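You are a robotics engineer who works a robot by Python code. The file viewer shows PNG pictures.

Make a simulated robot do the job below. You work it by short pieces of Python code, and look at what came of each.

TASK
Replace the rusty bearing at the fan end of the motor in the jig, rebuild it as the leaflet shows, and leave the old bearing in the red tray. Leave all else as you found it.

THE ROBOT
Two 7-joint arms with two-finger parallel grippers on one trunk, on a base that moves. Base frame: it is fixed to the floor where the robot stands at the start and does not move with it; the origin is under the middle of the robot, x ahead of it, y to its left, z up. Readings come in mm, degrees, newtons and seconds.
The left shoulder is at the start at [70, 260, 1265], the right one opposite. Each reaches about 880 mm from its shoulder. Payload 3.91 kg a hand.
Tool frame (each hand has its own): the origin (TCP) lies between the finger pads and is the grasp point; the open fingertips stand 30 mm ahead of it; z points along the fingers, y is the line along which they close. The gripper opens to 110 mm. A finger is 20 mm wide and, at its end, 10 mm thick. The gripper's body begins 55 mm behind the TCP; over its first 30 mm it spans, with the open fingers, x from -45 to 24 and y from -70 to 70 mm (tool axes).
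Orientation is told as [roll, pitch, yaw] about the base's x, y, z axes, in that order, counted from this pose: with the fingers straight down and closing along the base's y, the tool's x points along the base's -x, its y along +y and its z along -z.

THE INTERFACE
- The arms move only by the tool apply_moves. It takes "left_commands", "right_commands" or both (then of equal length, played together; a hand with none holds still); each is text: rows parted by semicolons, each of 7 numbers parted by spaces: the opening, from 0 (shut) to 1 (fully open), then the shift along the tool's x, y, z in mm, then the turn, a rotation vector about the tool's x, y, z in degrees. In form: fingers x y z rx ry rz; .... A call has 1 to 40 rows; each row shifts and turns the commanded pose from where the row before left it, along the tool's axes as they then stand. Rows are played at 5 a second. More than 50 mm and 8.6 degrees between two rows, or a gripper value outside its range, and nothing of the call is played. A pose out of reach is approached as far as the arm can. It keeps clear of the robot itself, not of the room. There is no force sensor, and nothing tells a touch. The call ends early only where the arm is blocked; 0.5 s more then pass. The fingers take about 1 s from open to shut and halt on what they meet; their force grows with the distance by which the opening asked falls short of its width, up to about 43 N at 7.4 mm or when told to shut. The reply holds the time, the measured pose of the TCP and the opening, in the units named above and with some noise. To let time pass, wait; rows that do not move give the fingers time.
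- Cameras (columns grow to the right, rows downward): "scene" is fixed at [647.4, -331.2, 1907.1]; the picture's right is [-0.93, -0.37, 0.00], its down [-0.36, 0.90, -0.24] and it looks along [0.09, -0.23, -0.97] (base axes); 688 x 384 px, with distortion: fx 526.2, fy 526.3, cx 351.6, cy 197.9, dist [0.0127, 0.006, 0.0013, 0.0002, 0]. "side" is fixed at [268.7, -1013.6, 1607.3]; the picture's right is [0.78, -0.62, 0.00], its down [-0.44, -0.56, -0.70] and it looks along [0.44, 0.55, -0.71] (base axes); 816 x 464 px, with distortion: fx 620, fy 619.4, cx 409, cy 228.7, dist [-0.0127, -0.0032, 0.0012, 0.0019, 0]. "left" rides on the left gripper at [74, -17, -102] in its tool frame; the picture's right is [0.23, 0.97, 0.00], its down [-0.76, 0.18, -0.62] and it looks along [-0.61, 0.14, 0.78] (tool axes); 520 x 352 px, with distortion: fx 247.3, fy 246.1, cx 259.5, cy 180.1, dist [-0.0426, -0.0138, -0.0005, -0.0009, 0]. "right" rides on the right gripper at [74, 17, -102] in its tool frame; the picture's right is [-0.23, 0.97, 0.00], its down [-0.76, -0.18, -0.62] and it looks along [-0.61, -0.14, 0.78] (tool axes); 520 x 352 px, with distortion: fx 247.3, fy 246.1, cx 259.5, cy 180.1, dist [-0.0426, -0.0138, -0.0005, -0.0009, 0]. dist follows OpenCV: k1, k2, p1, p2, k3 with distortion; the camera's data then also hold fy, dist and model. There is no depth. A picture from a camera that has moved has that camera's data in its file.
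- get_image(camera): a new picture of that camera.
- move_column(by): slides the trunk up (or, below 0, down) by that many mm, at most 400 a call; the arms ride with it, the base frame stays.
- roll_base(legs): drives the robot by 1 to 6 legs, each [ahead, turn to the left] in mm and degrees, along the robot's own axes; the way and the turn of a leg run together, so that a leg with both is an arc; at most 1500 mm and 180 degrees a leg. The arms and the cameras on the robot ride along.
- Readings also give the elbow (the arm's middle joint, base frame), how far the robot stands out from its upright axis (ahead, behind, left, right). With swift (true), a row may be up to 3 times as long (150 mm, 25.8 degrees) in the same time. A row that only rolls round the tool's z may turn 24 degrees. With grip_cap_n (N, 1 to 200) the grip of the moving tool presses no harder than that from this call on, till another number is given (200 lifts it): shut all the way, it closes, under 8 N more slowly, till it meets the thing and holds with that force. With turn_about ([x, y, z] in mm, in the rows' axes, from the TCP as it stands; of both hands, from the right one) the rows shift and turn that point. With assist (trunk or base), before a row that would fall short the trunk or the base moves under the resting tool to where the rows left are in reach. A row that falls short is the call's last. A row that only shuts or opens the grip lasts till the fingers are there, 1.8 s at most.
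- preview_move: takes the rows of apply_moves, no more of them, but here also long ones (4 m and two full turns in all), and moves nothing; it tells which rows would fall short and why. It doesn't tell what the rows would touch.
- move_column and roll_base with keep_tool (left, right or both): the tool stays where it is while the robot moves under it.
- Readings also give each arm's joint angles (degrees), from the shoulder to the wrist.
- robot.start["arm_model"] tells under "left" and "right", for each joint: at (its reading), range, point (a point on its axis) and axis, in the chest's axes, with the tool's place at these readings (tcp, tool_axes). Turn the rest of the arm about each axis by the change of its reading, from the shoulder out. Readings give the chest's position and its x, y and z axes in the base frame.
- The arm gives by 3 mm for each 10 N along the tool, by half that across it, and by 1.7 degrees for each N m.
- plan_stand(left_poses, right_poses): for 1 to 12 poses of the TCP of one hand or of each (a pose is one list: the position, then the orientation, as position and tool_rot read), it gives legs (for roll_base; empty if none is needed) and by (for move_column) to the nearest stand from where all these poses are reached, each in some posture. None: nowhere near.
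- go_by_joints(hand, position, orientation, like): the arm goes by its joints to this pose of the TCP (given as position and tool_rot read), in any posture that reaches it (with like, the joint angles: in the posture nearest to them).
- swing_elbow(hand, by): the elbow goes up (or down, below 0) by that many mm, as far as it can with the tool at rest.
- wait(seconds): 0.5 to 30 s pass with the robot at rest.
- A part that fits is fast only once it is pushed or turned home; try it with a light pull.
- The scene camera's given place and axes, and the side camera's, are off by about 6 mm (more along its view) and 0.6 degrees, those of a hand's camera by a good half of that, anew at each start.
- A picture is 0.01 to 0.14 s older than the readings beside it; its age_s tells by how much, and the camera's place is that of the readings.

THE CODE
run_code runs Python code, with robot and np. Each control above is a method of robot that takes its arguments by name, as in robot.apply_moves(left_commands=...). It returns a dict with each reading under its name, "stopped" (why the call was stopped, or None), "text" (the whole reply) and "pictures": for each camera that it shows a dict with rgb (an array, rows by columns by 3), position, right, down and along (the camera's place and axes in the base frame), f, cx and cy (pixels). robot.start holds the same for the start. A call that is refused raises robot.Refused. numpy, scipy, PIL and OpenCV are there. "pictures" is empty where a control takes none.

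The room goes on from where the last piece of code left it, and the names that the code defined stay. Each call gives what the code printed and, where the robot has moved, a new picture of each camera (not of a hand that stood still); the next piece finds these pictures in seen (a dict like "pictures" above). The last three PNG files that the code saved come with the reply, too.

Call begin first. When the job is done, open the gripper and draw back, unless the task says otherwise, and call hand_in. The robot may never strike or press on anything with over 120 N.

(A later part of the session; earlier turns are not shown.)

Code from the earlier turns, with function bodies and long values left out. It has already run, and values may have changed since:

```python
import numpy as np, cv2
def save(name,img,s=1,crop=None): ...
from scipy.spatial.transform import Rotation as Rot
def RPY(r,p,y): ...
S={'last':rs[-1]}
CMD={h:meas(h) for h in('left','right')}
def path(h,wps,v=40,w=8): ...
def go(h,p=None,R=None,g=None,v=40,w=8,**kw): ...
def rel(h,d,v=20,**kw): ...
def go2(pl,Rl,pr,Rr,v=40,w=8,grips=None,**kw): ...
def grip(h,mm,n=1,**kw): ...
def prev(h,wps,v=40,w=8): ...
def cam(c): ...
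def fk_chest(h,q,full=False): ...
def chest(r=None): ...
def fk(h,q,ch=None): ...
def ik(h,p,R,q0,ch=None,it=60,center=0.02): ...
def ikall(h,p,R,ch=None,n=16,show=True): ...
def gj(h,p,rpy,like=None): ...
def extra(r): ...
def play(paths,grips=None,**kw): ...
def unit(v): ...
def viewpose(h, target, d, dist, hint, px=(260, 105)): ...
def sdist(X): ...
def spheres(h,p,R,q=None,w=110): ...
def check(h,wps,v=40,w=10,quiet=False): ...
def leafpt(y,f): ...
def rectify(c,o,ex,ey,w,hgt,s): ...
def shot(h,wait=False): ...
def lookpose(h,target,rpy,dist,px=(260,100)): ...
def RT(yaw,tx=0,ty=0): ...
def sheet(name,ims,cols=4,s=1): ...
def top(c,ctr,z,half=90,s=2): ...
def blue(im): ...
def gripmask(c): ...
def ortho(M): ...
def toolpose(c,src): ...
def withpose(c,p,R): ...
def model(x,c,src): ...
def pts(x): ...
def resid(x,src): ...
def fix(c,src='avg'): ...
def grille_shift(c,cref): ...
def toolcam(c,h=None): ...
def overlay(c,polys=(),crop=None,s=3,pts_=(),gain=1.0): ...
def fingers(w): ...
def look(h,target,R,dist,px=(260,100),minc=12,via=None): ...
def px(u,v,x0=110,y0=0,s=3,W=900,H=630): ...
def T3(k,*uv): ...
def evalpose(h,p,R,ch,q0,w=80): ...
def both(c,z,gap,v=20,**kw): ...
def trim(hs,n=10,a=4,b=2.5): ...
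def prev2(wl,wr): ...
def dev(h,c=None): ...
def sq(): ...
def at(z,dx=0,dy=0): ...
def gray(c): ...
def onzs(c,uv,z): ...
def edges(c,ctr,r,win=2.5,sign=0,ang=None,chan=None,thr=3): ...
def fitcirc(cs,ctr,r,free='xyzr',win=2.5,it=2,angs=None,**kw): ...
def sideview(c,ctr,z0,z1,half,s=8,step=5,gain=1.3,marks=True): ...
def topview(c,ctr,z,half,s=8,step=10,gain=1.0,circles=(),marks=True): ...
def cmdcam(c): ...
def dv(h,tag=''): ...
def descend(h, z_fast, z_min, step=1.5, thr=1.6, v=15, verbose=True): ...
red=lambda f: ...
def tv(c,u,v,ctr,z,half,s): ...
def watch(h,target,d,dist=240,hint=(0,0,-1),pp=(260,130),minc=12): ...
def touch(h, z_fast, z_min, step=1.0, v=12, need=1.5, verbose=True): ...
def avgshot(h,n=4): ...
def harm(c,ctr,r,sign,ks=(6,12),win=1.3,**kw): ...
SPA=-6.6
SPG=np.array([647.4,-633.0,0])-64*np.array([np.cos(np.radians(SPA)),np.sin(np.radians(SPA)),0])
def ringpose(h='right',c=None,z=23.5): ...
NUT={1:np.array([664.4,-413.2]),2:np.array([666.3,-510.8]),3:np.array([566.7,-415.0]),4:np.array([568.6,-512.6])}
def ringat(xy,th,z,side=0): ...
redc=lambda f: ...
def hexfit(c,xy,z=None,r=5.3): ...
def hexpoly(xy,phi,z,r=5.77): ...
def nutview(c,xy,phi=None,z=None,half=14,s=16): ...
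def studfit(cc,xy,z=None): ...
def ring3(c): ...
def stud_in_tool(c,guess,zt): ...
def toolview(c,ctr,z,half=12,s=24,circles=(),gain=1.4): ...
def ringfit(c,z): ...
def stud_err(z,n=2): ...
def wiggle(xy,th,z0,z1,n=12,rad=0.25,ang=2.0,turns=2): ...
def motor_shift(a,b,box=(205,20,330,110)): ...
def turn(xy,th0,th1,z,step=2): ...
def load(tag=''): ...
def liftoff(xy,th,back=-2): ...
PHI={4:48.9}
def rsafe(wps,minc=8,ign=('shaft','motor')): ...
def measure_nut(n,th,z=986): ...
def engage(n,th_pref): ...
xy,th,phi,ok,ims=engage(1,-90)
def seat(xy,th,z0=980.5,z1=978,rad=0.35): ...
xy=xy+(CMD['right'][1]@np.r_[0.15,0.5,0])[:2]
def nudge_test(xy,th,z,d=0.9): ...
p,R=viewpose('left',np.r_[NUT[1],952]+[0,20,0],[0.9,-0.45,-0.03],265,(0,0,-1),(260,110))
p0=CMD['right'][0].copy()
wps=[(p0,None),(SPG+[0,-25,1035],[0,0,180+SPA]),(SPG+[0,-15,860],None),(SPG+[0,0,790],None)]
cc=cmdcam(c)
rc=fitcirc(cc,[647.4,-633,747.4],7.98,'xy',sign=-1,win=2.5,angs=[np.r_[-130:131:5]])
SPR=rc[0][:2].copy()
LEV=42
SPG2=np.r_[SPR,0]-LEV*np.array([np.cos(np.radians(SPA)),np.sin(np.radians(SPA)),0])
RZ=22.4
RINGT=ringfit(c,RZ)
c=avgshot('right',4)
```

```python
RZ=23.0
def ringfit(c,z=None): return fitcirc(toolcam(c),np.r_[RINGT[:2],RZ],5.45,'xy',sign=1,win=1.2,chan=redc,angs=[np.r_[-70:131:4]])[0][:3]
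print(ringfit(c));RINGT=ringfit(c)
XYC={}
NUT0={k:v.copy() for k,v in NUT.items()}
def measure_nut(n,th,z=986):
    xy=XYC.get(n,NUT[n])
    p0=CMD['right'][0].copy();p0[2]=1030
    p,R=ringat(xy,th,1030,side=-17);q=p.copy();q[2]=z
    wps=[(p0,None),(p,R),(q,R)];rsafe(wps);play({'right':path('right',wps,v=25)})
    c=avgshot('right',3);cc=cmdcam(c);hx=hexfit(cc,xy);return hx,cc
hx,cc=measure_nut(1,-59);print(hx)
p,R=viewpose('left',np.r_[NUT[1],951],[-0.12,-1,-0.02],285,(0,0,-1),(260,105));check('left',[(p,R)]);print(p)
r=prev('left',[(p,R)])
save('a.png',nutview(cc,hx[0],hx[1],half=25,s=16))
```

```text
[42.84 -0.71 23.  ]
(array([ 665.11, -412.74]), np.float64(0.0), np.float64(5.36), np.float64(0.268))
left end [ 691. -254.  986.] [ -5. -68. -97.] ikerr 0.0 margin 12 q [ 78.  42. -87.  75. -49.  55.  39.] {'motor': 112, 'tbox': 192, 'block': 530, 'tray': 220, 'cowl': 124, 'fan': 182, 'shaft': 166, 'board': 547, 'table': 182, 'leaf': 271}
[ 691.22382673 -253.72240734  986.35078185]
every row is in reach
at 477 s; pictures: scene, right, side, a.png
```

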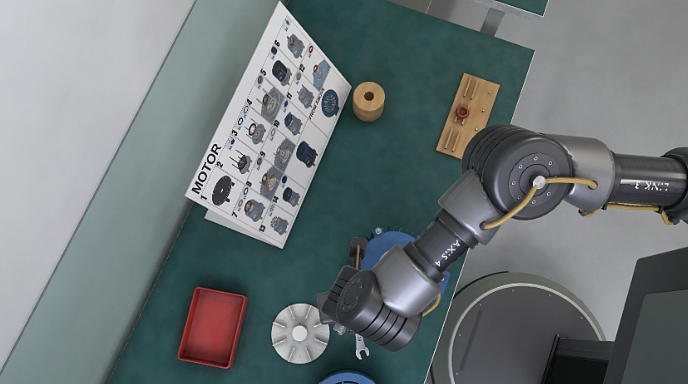

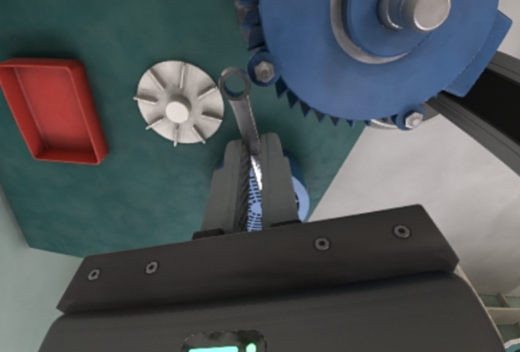

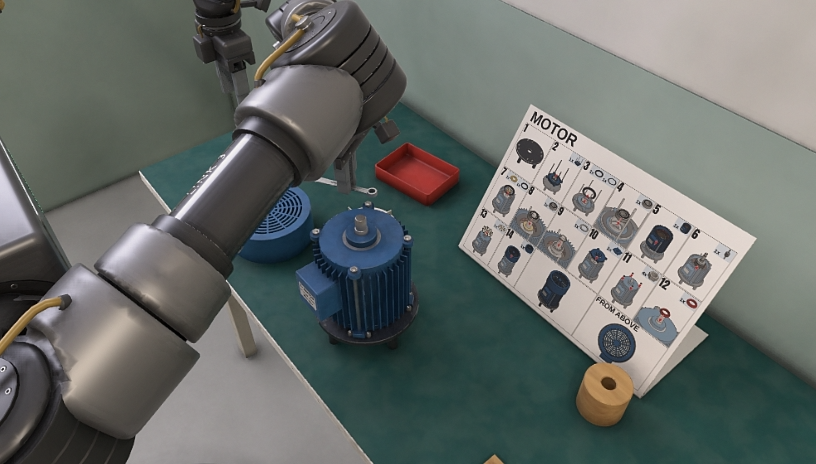

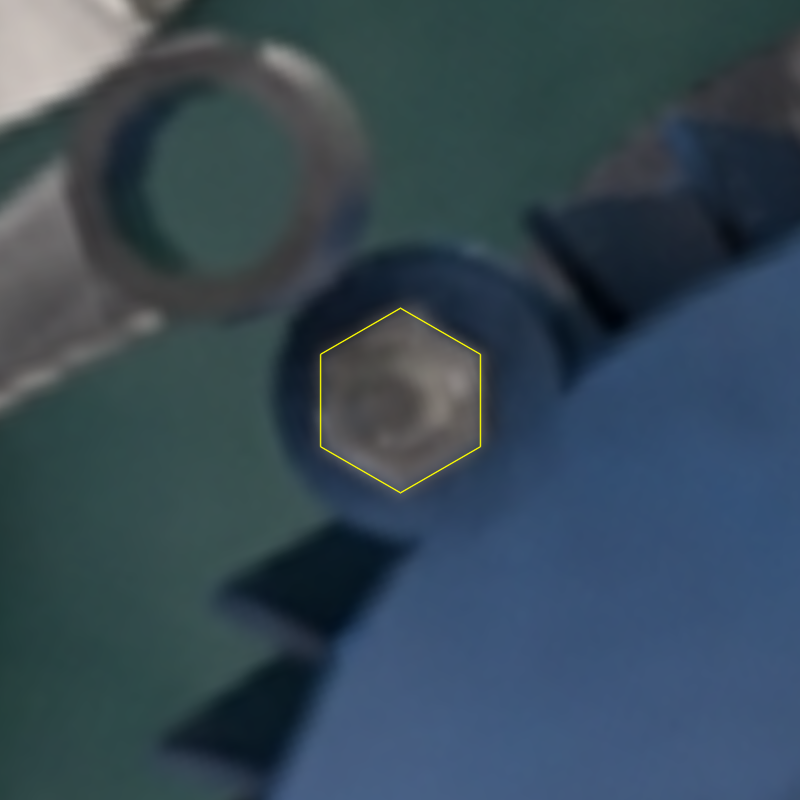

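```python
grip('left',70);go('left',p,R)
xy=hx[0].copy();th=-59.0-0.9
go('right',*ringat(xy,th,984.5),v=8);go('right',*ringat(xy,th,982),v=2)
def two(n,xy,gain=1.6):
    c=avgshot('right',3);cl_=fix(avgshot('left',3))
    return [toolview(c,RINGT,RZ,s=20,gain=gain,circles=(5.45,)),sideview(cl_,NUT[n],940,964,12,20,gain=gain)],c,cl_
ims,c,cl_=two(1,xy);print(ringfit(c),dev('right',c));sheet('a.png',ims+[toolview(c,RINGT,982-950,s=20,gain=1.6,circles=(3.3,5.3))],3)
save('b.png',sideview(cl_,NUT[1]+[-30,0],935,975,50,14,gain=1.5))
```

```text
[42.86 -0.76 23.  ] (array([-0.17129884, -0.2756159 , -0.03103544]), array([-0.23223427,  0.17208502,  0.1876394 ]))
at 484 s; pictures: scene, right, left, side, a.png, b.png
```

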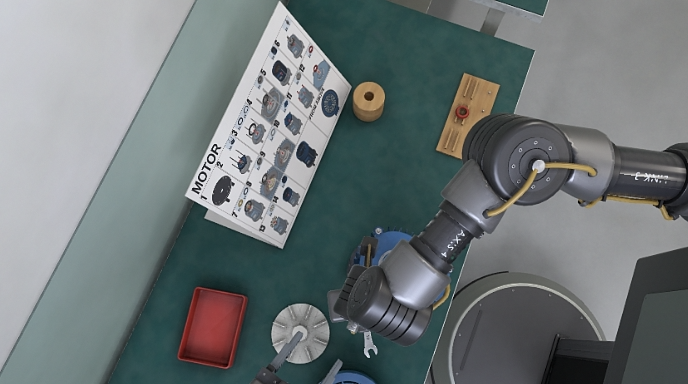

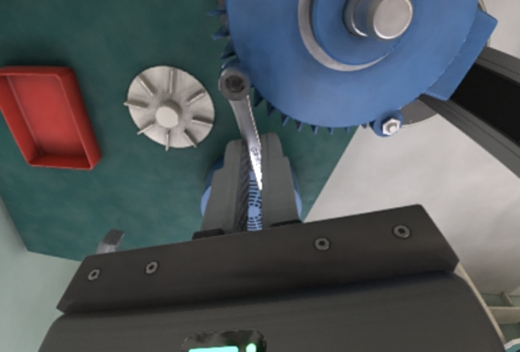

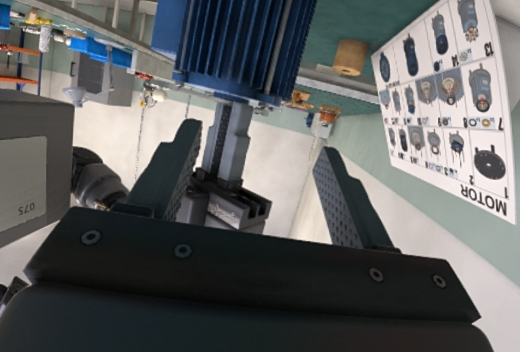

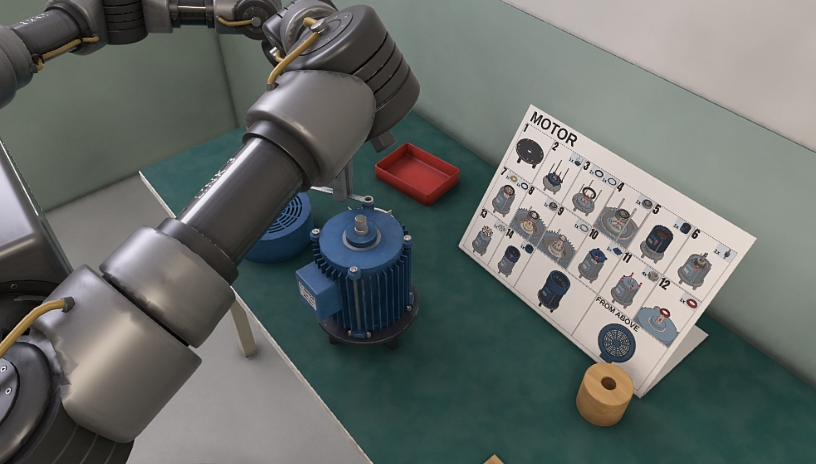

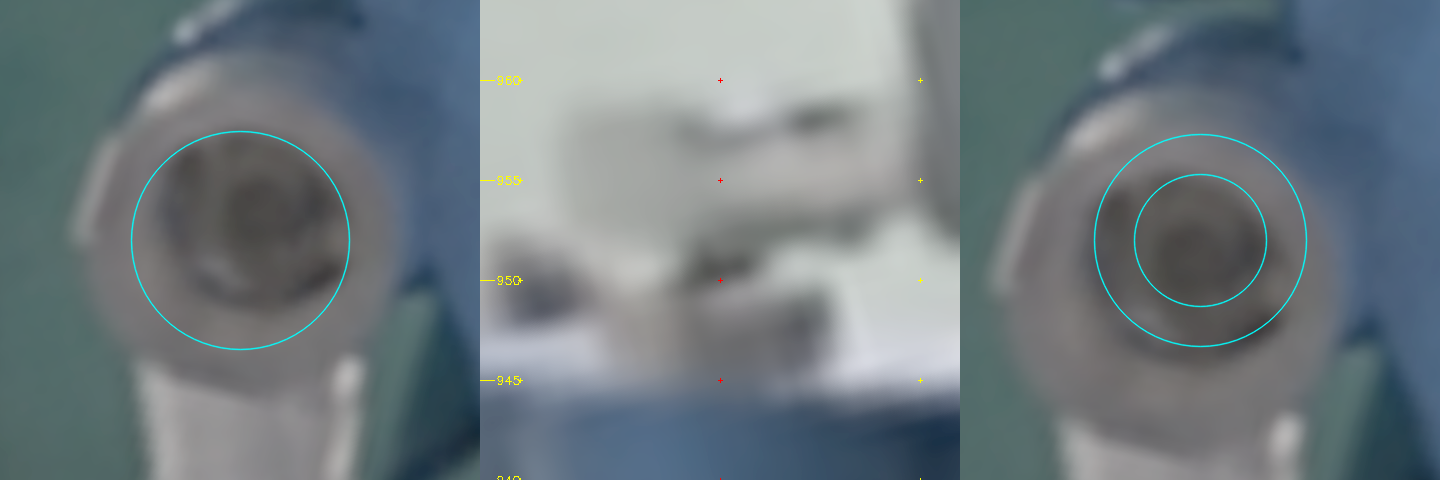

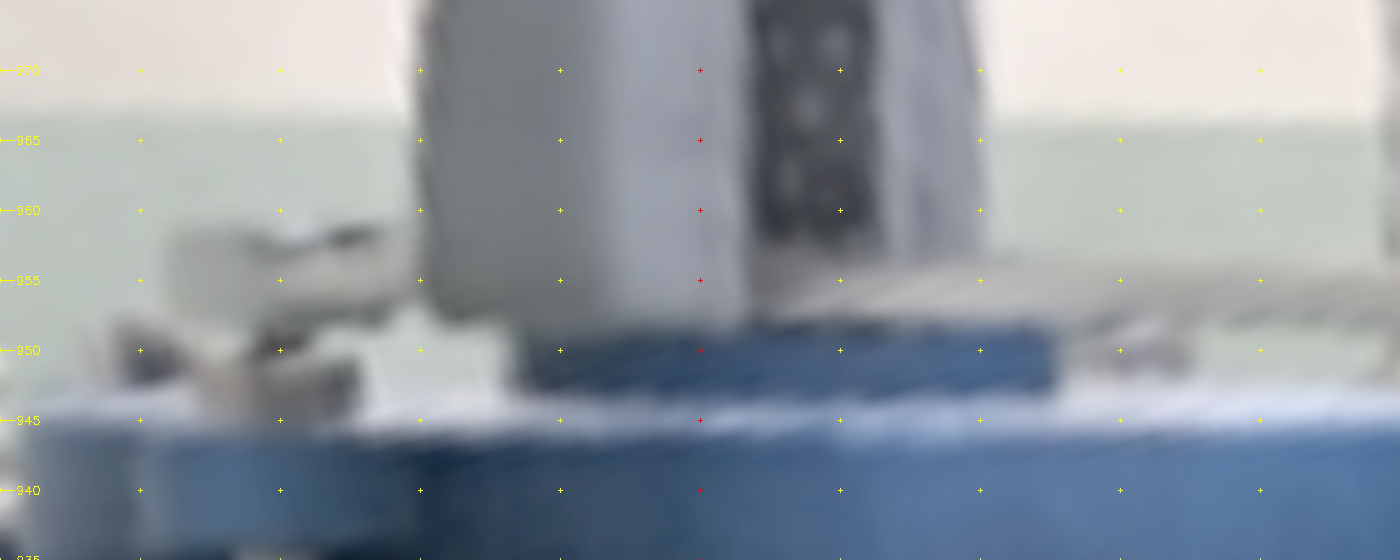

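```python
wiggle(xy,th,980.5,977.8,n=16,rad=0.35,ang=2.5)
ims,c,cl_=two(1,xy);e,r_=dev('right',c);print(ringfit(c),e.round(1),(CMD['right'][1].T@r_).round(2));sheet('a.png',ims,2)
```

```text
[41.82 -1.64 23.  ] [-0.2  0.6 -0.9] [0.12 0.07 0.17]
at 489 s; pictures: scene, right, side, a.png
```

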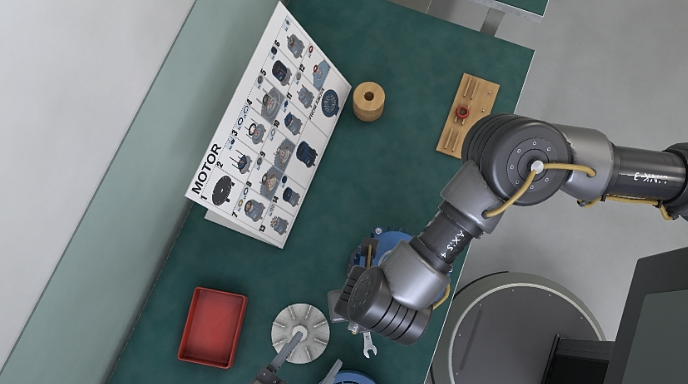

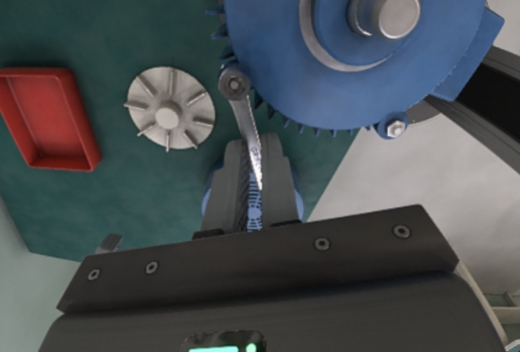

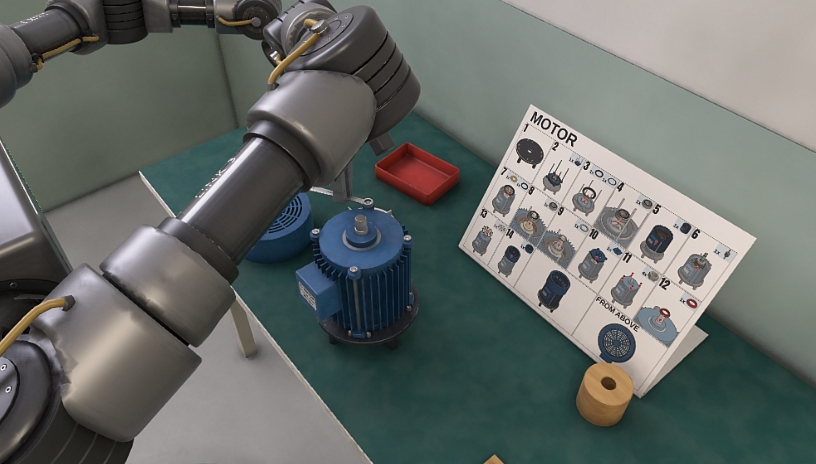

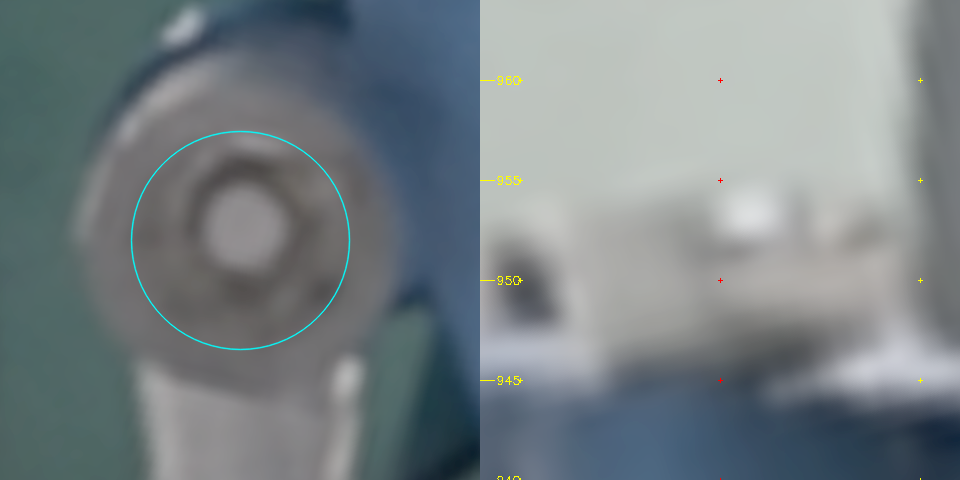

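```python
go('right',*ringat(xy,th,975.8),v=1)
def load(tag=''):
    c=shot('right');e,r_=dev('right',c);R=CMD['right'][1];et=R.T@e
    print(tag,'tool dev',et.round(1),'rot',r_.round(2),'w',S['last']['right_width']);return et,r_
load('0')
for k in range(12):
    turn(xy,th,th+0.6,975.8);th+=0.6;et,r_=load(round(th,1))
    if abs(et[1])>3 or abs(r_[2])>2: break
ims,c,cl_=two(1,xy);sheet('a.png',ims,2)
```

```text
0 tool dev [-1.6  0.2  0.8] rot [-0.05 -0.01 -0.26] w 9.7
-59.3 tool dev [-1.2  0.2  0.4] rot [-0.13 -0.17 -0.07] w 9.7
-58.7 tool dev [-0.6 -0.2  0.9] rot [-0.27 -0.29 -0.19] w 9.7
-58.1 tool dev [-0.5  0.1  0.4] rot [ 0.25 -0.19 -0.26] w 9.7
-57.5 tool dev [-0.7 -0.4  0.8] rot [-0.08  0.09 -0.01] w 9.7
-56.9 tool dev [-0.4 -0.7  0.9] rot [-0.15  0.03 -0.24] w 9.7
-56.3 tool dev [-0.5 -0.4  0.5] rot [-0.06 -0.05 -0.2 ] w 9.7
-55.7 tool dev [-1.  -0.1  0.3] rot [-0.05 -0.14 -0.13] w 9.7
-55.1 tool dev [-0.6 -1.   0.6] rot [-0.2  -0.08 -0.37] w 9.7
-54.5 tool dev [0.2 0.  0.4] rot [-0.17 -0.27 -0.2 ] w 9.7
-53.9 tool dev [-0.8  0.2  0.9] rot [-0.19 -0.18 -0.23] w 9.7
-53.3 tool dev [-0.1 -0.9  0.6] rot [-0.23 -0.19 -0.57] w 9.7
-52.7 tool dev [-0.8  0.4  0.8] rot [-0.39 -0.12 -0.32] w 9.7
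at 496 s; pictures: scene, right, side, a.png
```

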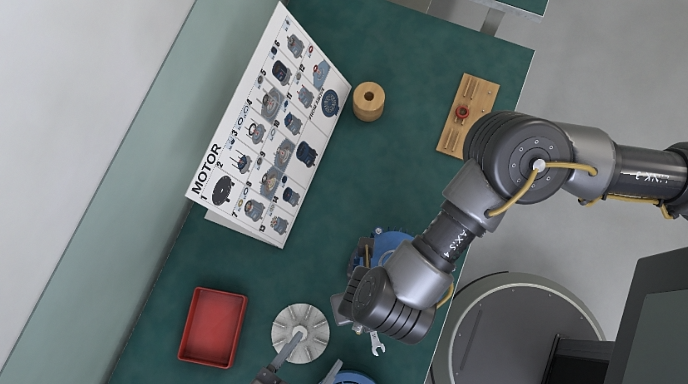

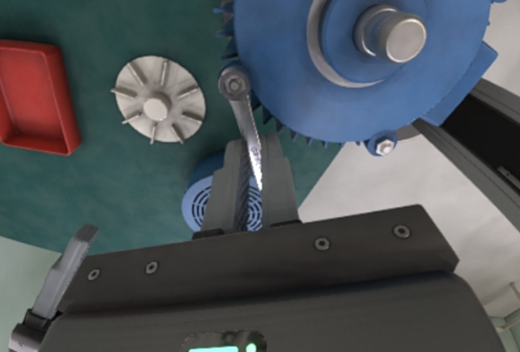

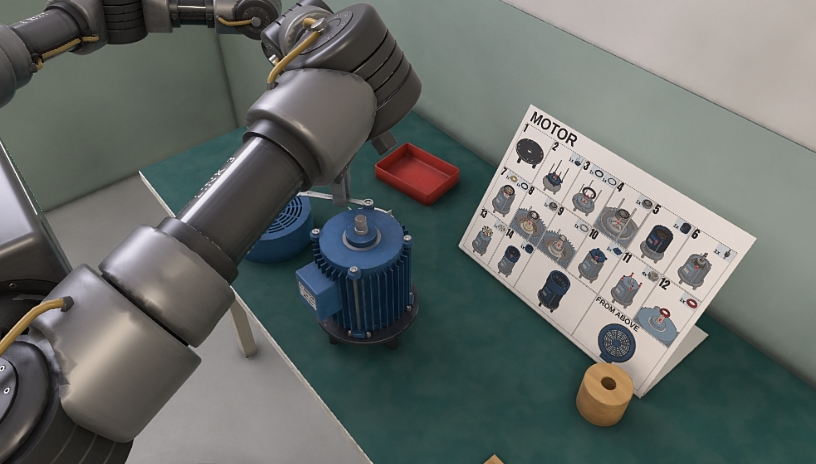

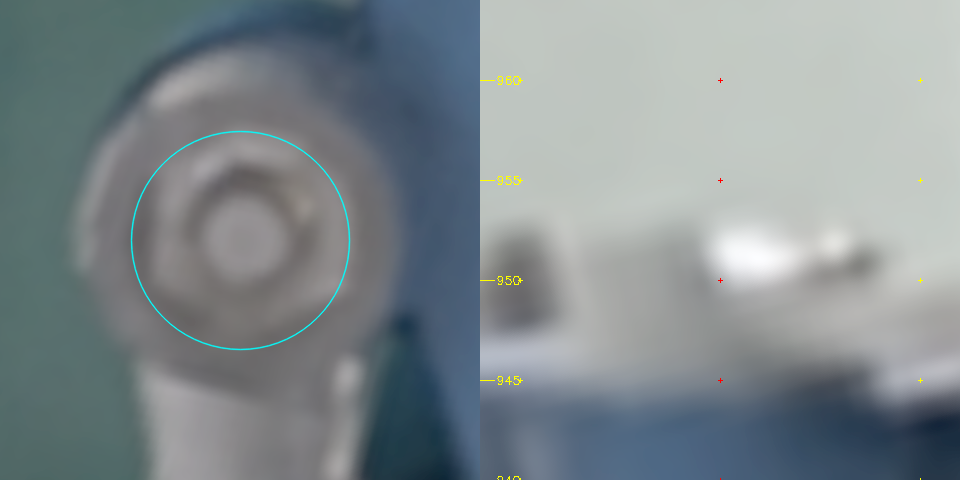

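```python
go('right',*ringat(xy,th,976.8),v=1)
for k in range(3):
    turn(xy,th,th+10.5,976.8);th+=10.5;et,r_=load(round(th,1))
    if abs(et[1])>3 or abs(r_[2])>2: break
def liftoff(xy,th,back=-0.5,z=976.8):
    turn(xy,th,th+back,z,1);wiggle(xy,th+back,z,981,n=6,rad=0.1,ang=0.3);go('right',*ringat(xy,th+back,986),v=3)
liftoff(xy,th)
go('right',*ringat(xy,th,986,side=-17),v=8);c=avgshot('right',3);cc=cmdcam(c);hx=hexfit(cc,xy);print(hx,xy,th,ringfit(c))
PHI[1]=hx[1]
save('a.png',nutview(cc,hx[0],hx[1],half=25,s=16))
```

```text
-42.2 tool dev [-0.5 -0.1  0.8] rot [-0.03 -0.03 -0.15] w 9.7
-31.7 tool dev [ 0.  -0.9  1.1] rot [-0.06  0.27 -0.29] w 9.7
-21.2 tool dev [-0.5 -0.6  1.1] rot [-0.25  0.03 -0.12] w 9.7
(array([ 664.7, -413.7]), np.float64(36.1), np.float64(5.42), np.float64(0.283)) [ 665.11 -412.74] -21.19999999999998 [42.89 -0.55 23.  ]
at 506 s; pictures: scene, right, side, a.png
```

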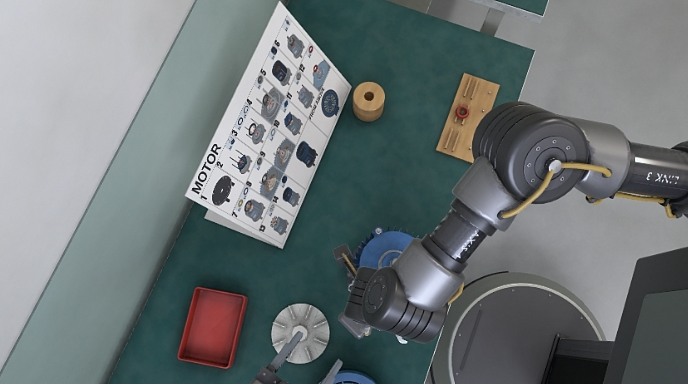

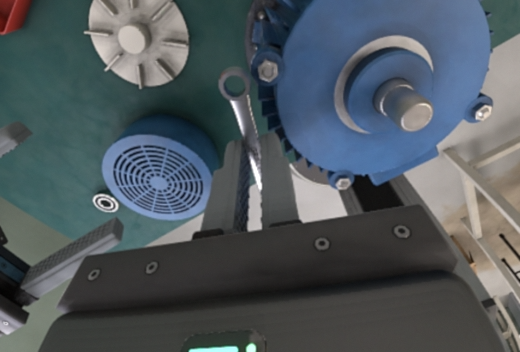

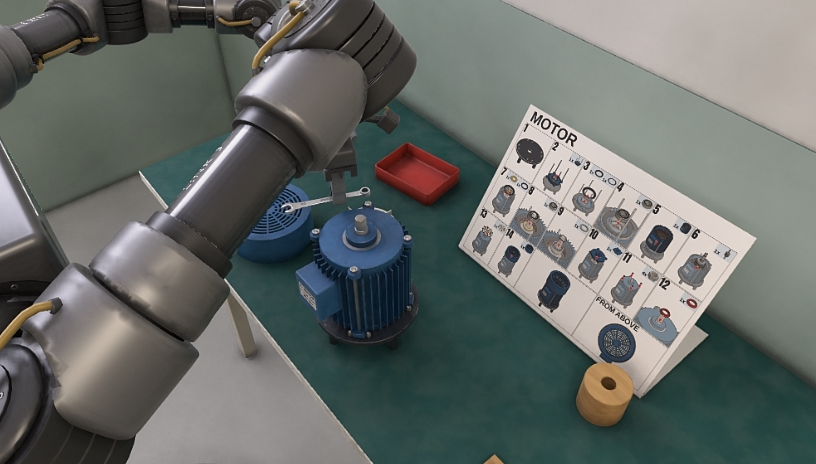

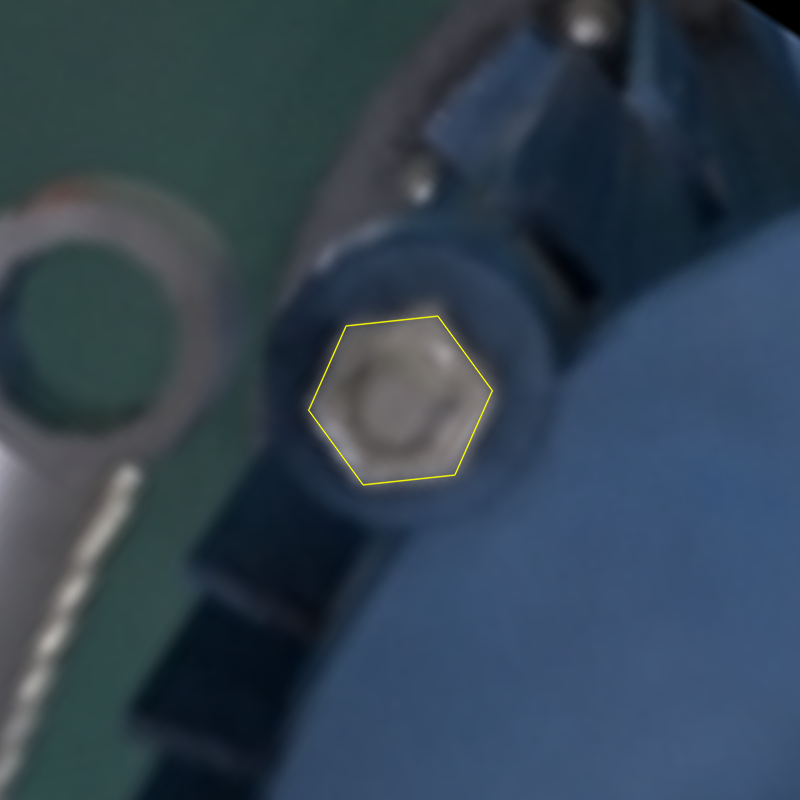

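```python
def approach(n,th_pref):
    hx,cc=measure_nut(n,th_pref);xy=hx[0].copy();phi=hx[1]
    th=th_pref+((phi-0.8-th_pref+30)%60-30);print('nut',n,hx,'th',round(th,1));im=nutview(cc,xy,phi,half=12,s=20)
    if abs(th-th_pref)>8:
        go('right',*ringat(xy,th,986,side=-17),v=8);cc=cmdcam(avgshot('right',3));xy=hexfit(cc,xy)[0].copy()
    go('right',*ringat(xy,th,984.5),v=8);go('right',*ringat(xy,th,982),v=2)
    return xy,th,im
xy,th,im=approach(2,61);ims0,c,cl_=two(2,xy)
wiggle(xy,th,980.5,977.8,n=16,rad=0.35,ang=2.5)
ims,c,cl_=two(2,xy);load();sheet('a.png',[im]+ims0+[im*0]+ims,3)
```

```text
nut 2 (array([ 666.41, -511.93]), np.float64(1.7), np.float64(5.33), np.float64(0.291)) th 60.9
 tool dev [ 0.7 -0.2  1.2] rot [ 0.01  0.22 -0.25] w 9.7
at 517 s; pictures: scene, right, side, a.png
```

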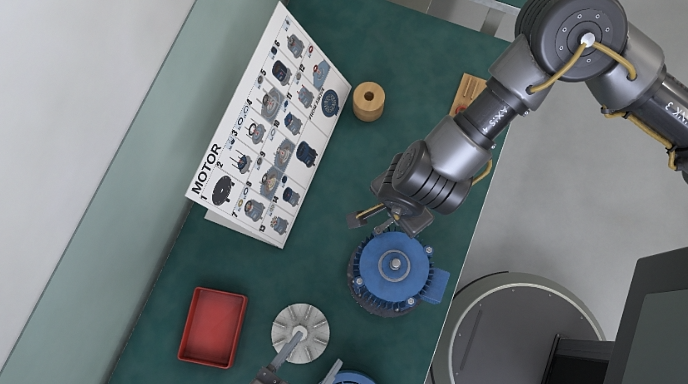

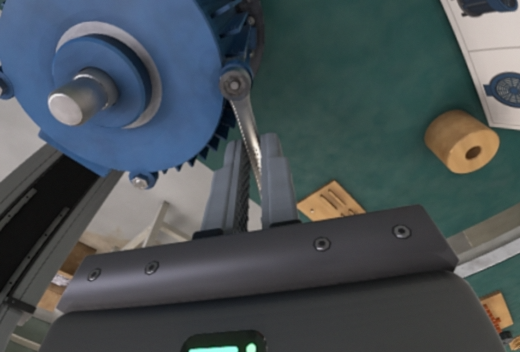

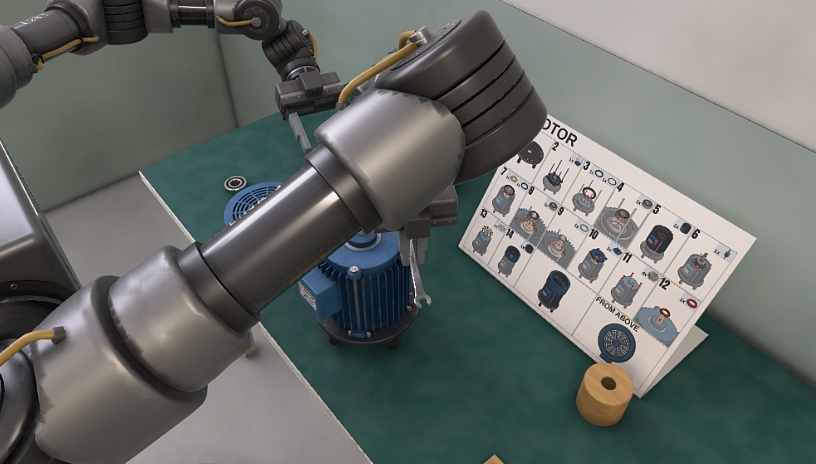

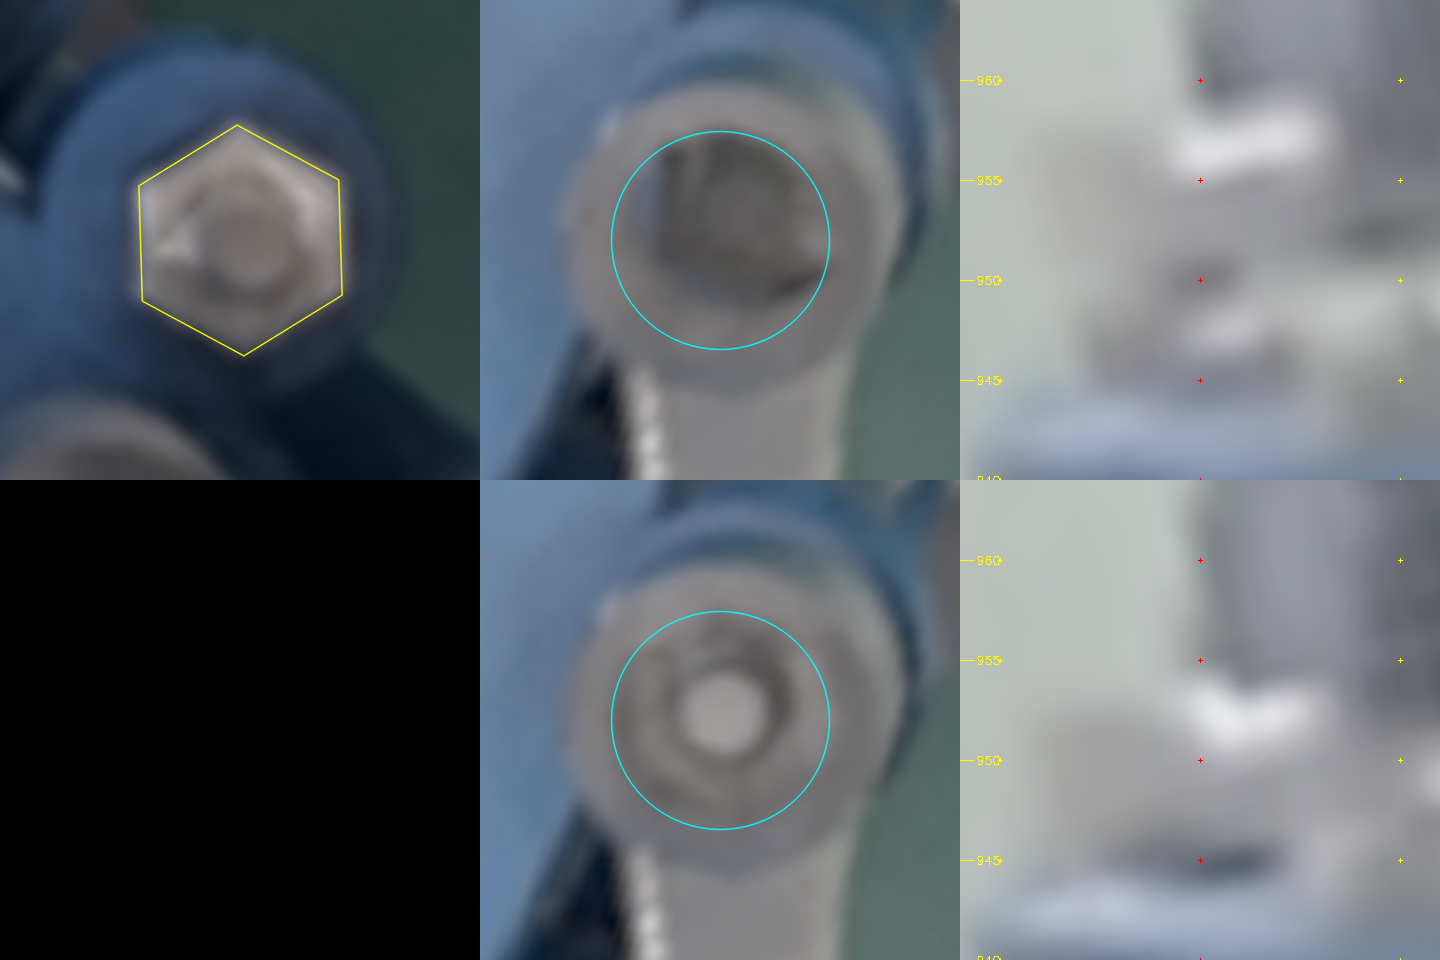

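```python
def loosen(n,xy,th,steps):
    go('right',*ringat(xy,th,976.8),v=1)
    for d in steps:
        turn(xy,th,th+d,976.8);th+=d;et,r_=load(round(th,1))
        if abs(et[1])>3 or abs(r_[2])>2: break
    liftoff(xy,th)
    go('right',*ringat(xy,th,986,side=-17),v=8);c=avgshot('right',3);cc=cmdcam(c);hx=hexfit(cc,xy);print(hx,xy,th,ringfit(c));PHI[n]=hx[1]
    return th
th=loosen(2,xy,th,(1.5,1.5,2,10,15,15))
xy,th,im=approach(3,-59);ims0,c,cl_=two(3,xy)
wiggle(xy,th,980.5,977.8,n=16,rad=0.35,ang=2.5)
ims,c,cl_=two(3,xy);load();sheet('a.png',[im]+ims0+[im*0]+ims,3)
```

```text
62.4 tool dev [ 0.2 -0.6  1.3] rot [ 0.    0.41 -0.24] w 9.7
63.9 tool dev [ 0.6 -0.4  1.3] rot [-0.01 -0.14  0.04] w 9.7
65.9 tool dev [-0.1  0.5  0.6] rot [-0.12  0.08 -0.3 ] w 9.7
75.9 tool dev [-0.2  0.   1.4] rot [-0.13 -0.06 -0.18] w 9.7
90.9 tool dev [0.  0.  0.7] rot [-0.22  0.14 -0.08] w 9.7
105.9 tool dev [-0.1  1.1  2.8] rot [-0.11 -0.05 -0.01] w 9.7
(array([ 666.06, -512.8 ]), np.float64(42.6), np.float64(5.39), np.float64(0.27)) [ 666.41 -511.93] 105.9 [42.75 -0.94 23.  ]
nut 3 (array([ 566.68, -414.49]), np.float64(1.0), np.float64(5.37), np.float64(0.279)) th -59.8
 tool dev [0.3 0.3 1.4] rot [-0.09  0.15 -0.14] w 9.7
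at 542 s; pictures: scene, right, side, a.png
```

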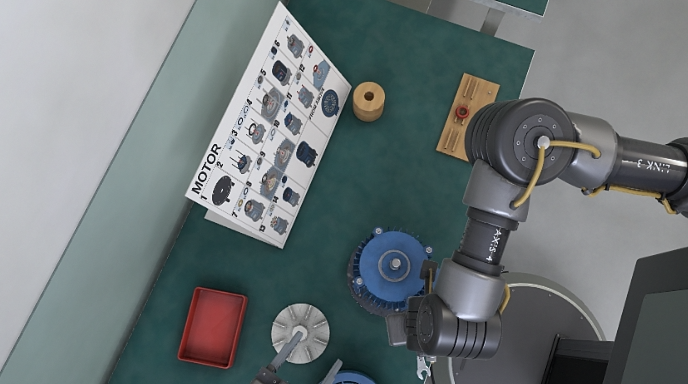

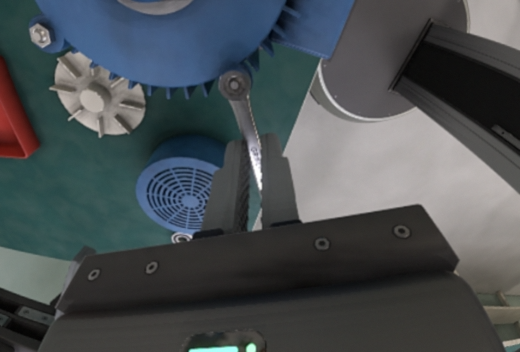

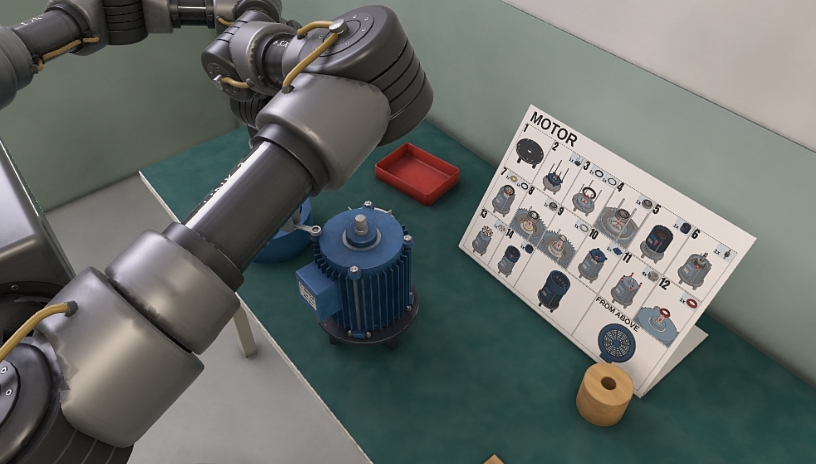

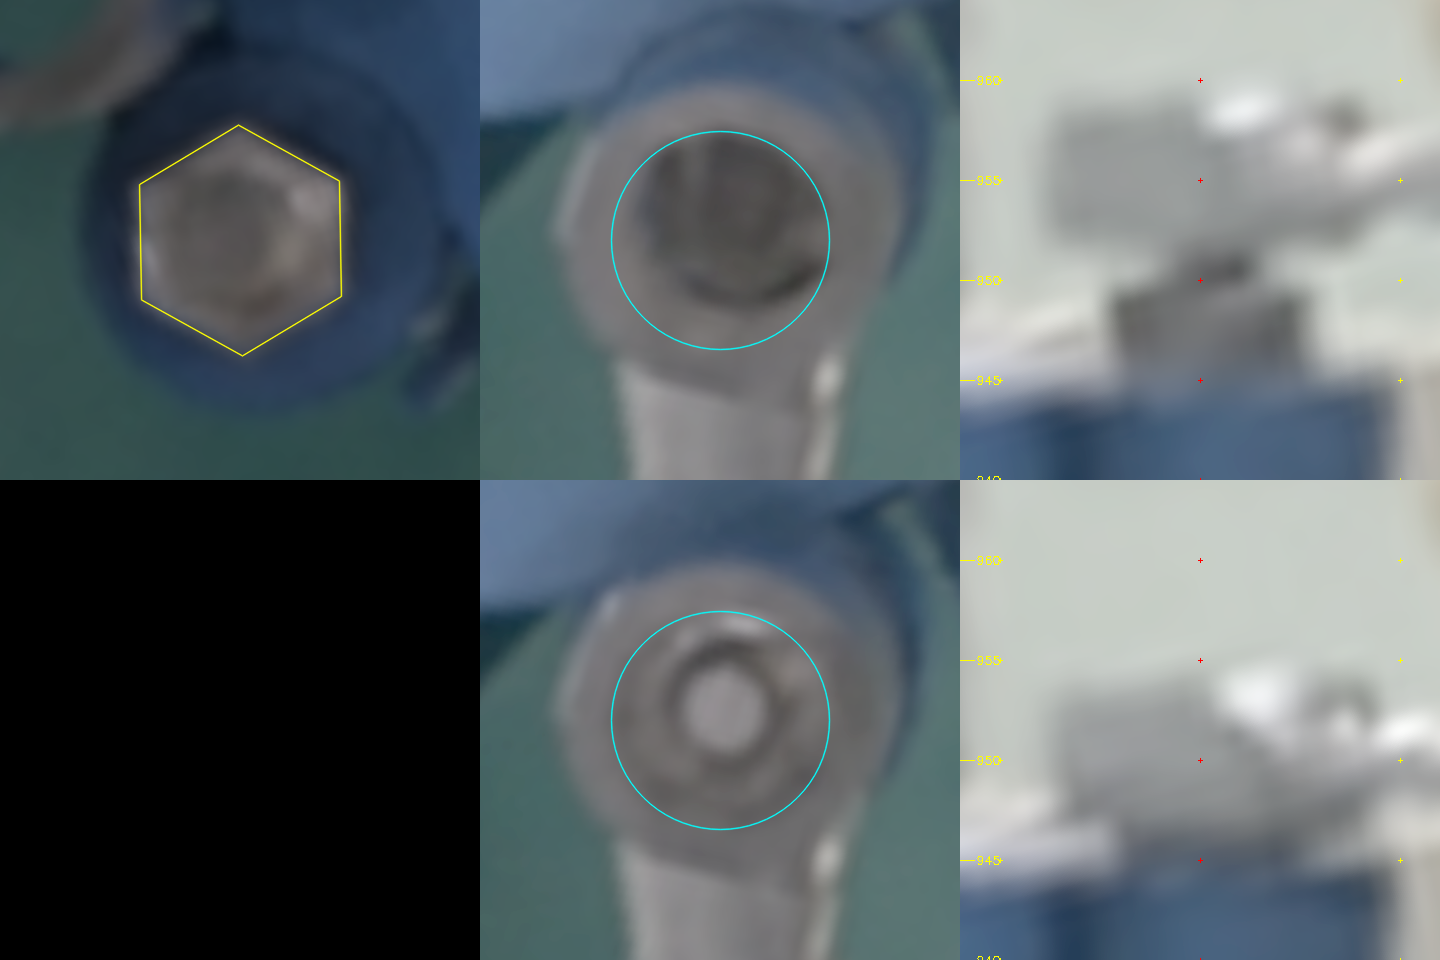

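```python
th=loosen(3,xy,th,(1.5,1.5,2,10,15,15));print(PHI)
def spanner_down():
    # original ring centre and direction
    R=RPY(0,0,180+SPA);p=np.r_[648.6,-633.6,0]-R@np.r_[RINGT[:2],0]
    p0=CMD['right'][0].copy();p0[2]=1035
    wps=[(p0,None),(p+[0,-25,1035],R),(p+[0,-15,860],None),(p+[0,0,790],None)];rsafe(wps);play({'right':path('right',wps,v=25)})
    zc,hit=touch('right',774,767);go('right',p+[0,0,zc],None,v=2);grip('right',22,3);go('right',p+[0,0,800],None,v=6)
    c=shot('right');go('right',p+[0,-20,870],None,v=25);return c
c=spanner_down();save('a.png',topview(fix(c),[590,-628],745,75,6))
```

```text
-58.3 tool dev [-0.7  0.   2.4] rot [-0.1  -0.04  0.03] w 9.7
-56.8 tool dev [-0.1  0.4  1.3] rot [-0.14  0.09  0.04] w 9.7
-54.8 tool dev [ 0.1 -0.3  2.2] rot [-0.07  0.03  0.16] w 9.7
-44.8 tool dev [-0.6 -0.2  0.8] rot [ 0.16 -0.06 -0.04] w 9.7
-29.8 tool dev [ 0.6 -0.6  2. ] rot [ 0.1  -0.04 -0.03] w 9.7
-14.8 tool dev [-1.   0.7  1.6] rot [-0.3   0.06  0.15] w 9.7
(array([ 566.59, -414.49]), np.float64(42.5), np.float64(5.41), np.float64(0.273)) [ 566.68 -414.49] -14.799999999999997 [42.9  -0.59 23.  ]
{4: 48.9, 1: np.float64(36.1), 2: np.float64(42.6), 3: np.float64(42.5)}
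touch [(774.0, 772.8), (773.0, 772.3), (772.0, 770.3), (771.0, 770.2), (770.0, 770.9), (769.0, 770.9), (768.0, 770.9)] True
at 566 s; pictures: scene, right, side, a.png
```

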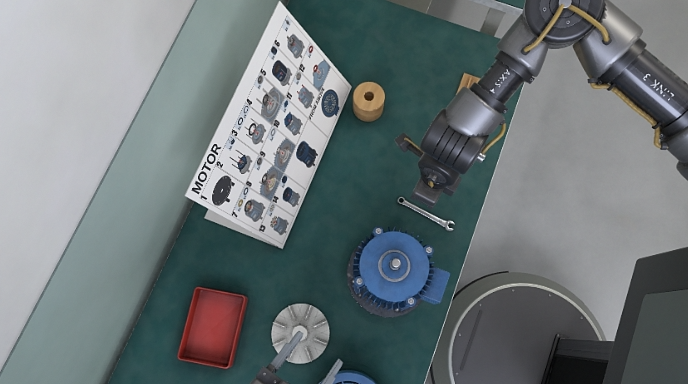

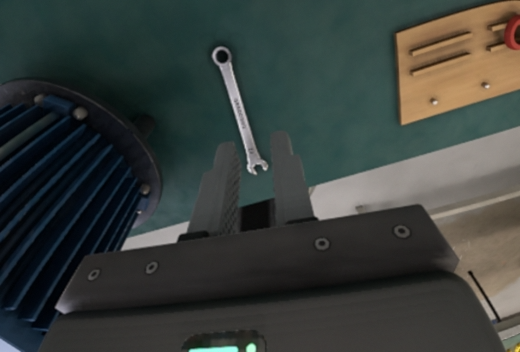

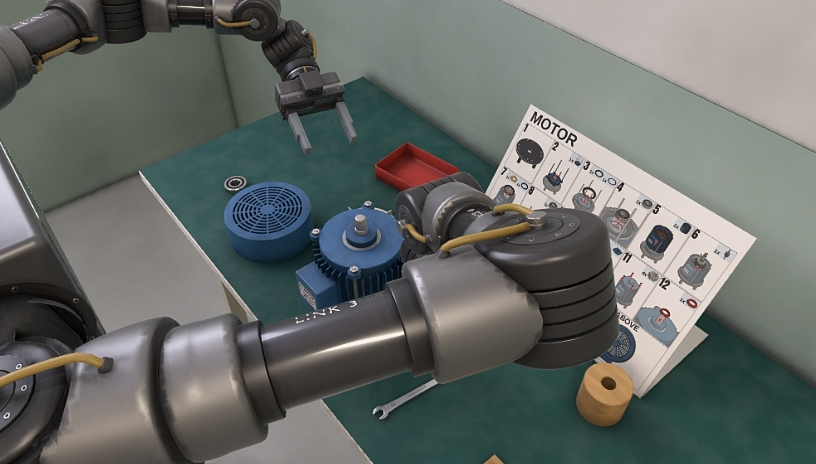

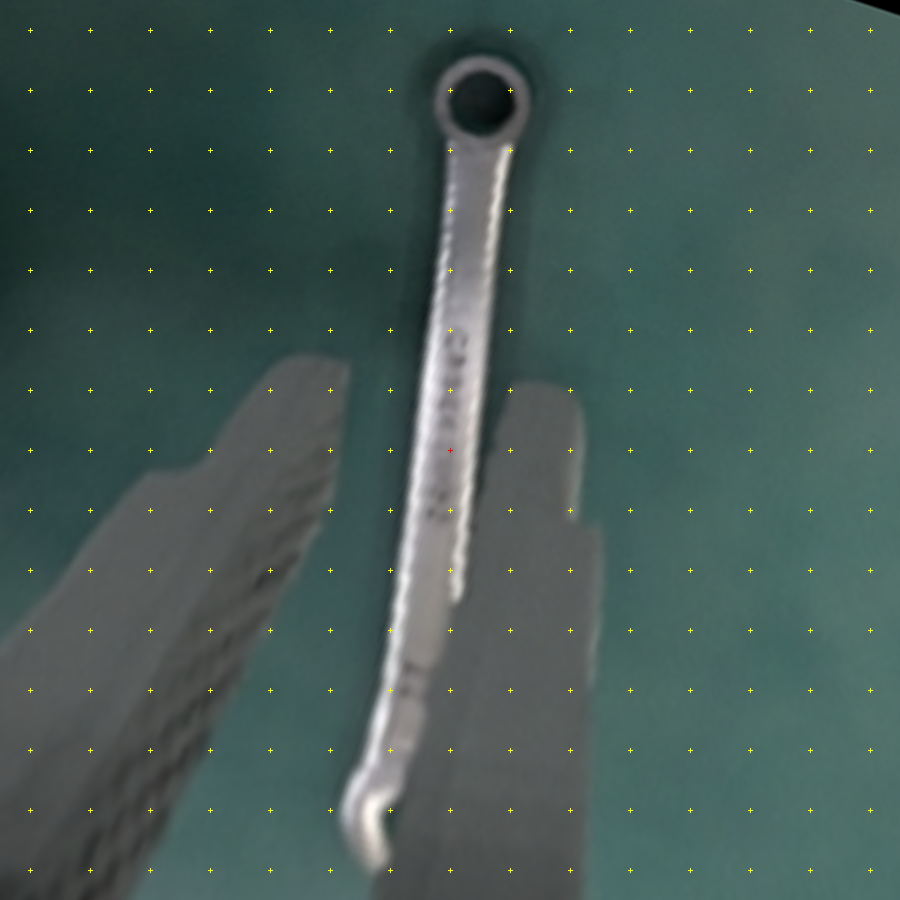

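```python
def TH_(th): return RPY(0,0,th+180)
def roll(h,deg,g=None,step=22):
    p,R=CMD[h];n=max(1,int(np.ceil(abs(deg)/step)))
    ps=[(p,Rot.from_euler('z',deg*i/n,degrees=True).as_matrix()@R) for i in range(1,n+1)]
    return play({h:ps},None if g is None else {h:g})
TH={'right':None}
def over_nut(n,th,z=1030):
    p0=CMD['right'][0].copy();p0[2]=max(1030,p0[2])
    wps=[(p0,None),(np.r_[NUT[n],z],TH_(0))];rsafe(wps);play({'right':path('right',wps,v=35)})
over_nut(4,0);grip('right',19);trim('right',n=6)
print(S['last']['text'])
def measure_down(xy,z=990):
    R=TH_(0);p=np.r_[xy,0]-R@np.array([62,18,0]);p[2]=1030;go('right',p,R);p=p.copy();p[2]=z;go('right',p,R,v=15)
    c=avgshot('right',2);cc=cmdcam(c);return hexfit(cc,xy),cc
hx,cc=measure_down(NUT[4]);print(hx)
xy=hx[0].copy();go('right',np.r_[xy,990],None,v=15)
q7=S['last']['right_joint angles'][6];print(q7)
c=avgshot('right',2);save('a.png',nutview(cmdcam(c),xy,hx[1],half=20))
```

```text
trim right [-0.18  0.56 -1.39 -0.12 -0.09  0.21] sd [0.33 0.83 0.67 0.15 0.08 0.15]
time_s: 574.8
left_position: [691.4, -254.6, 987.6]
left_tool_rot: [-5.3, -67.8, -97.1]
left_width: 70.2
left_joint angles: [79.3, 41.6, -89.3, 75.3, -47.2, 55.5, 39.7]
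left_elbow: [489.4, 48.7, 1158.8]
right_position: [569.2, -512.5, 1030.0]
right_tool_rot: [0.2, -0.2, 180.0]
right_width: 18.9
right_joint angles: [115.0, 10.6, -107.6, 112.9, -68.8, 17.9, 11.8]
right_elbow: [536.8, -739.1, 1364.5]
right joints allow a turn about the tool's z of: [160.0, -190.0]
trunk travel left (down, up): [-723.0, 217.0]
robot x, y, heading: [119.2, -438.9, 0.0]
stands out: [670.0, 284.0, 558.0, 370.0]
chest position: [120.7, -439.1, 1213.6]
chest axes: [[1.0, -0.001, -0.0002], [0.001, 1.0, -0.0002], [0.0002, 0.0002, 1.0]]
(array([ 567.81, -512.11]), np.float64(48.0), np.float64(5.34), np.float64(0.274))
12.0
at 579 s; pictures: scene, right, side, a.png
```

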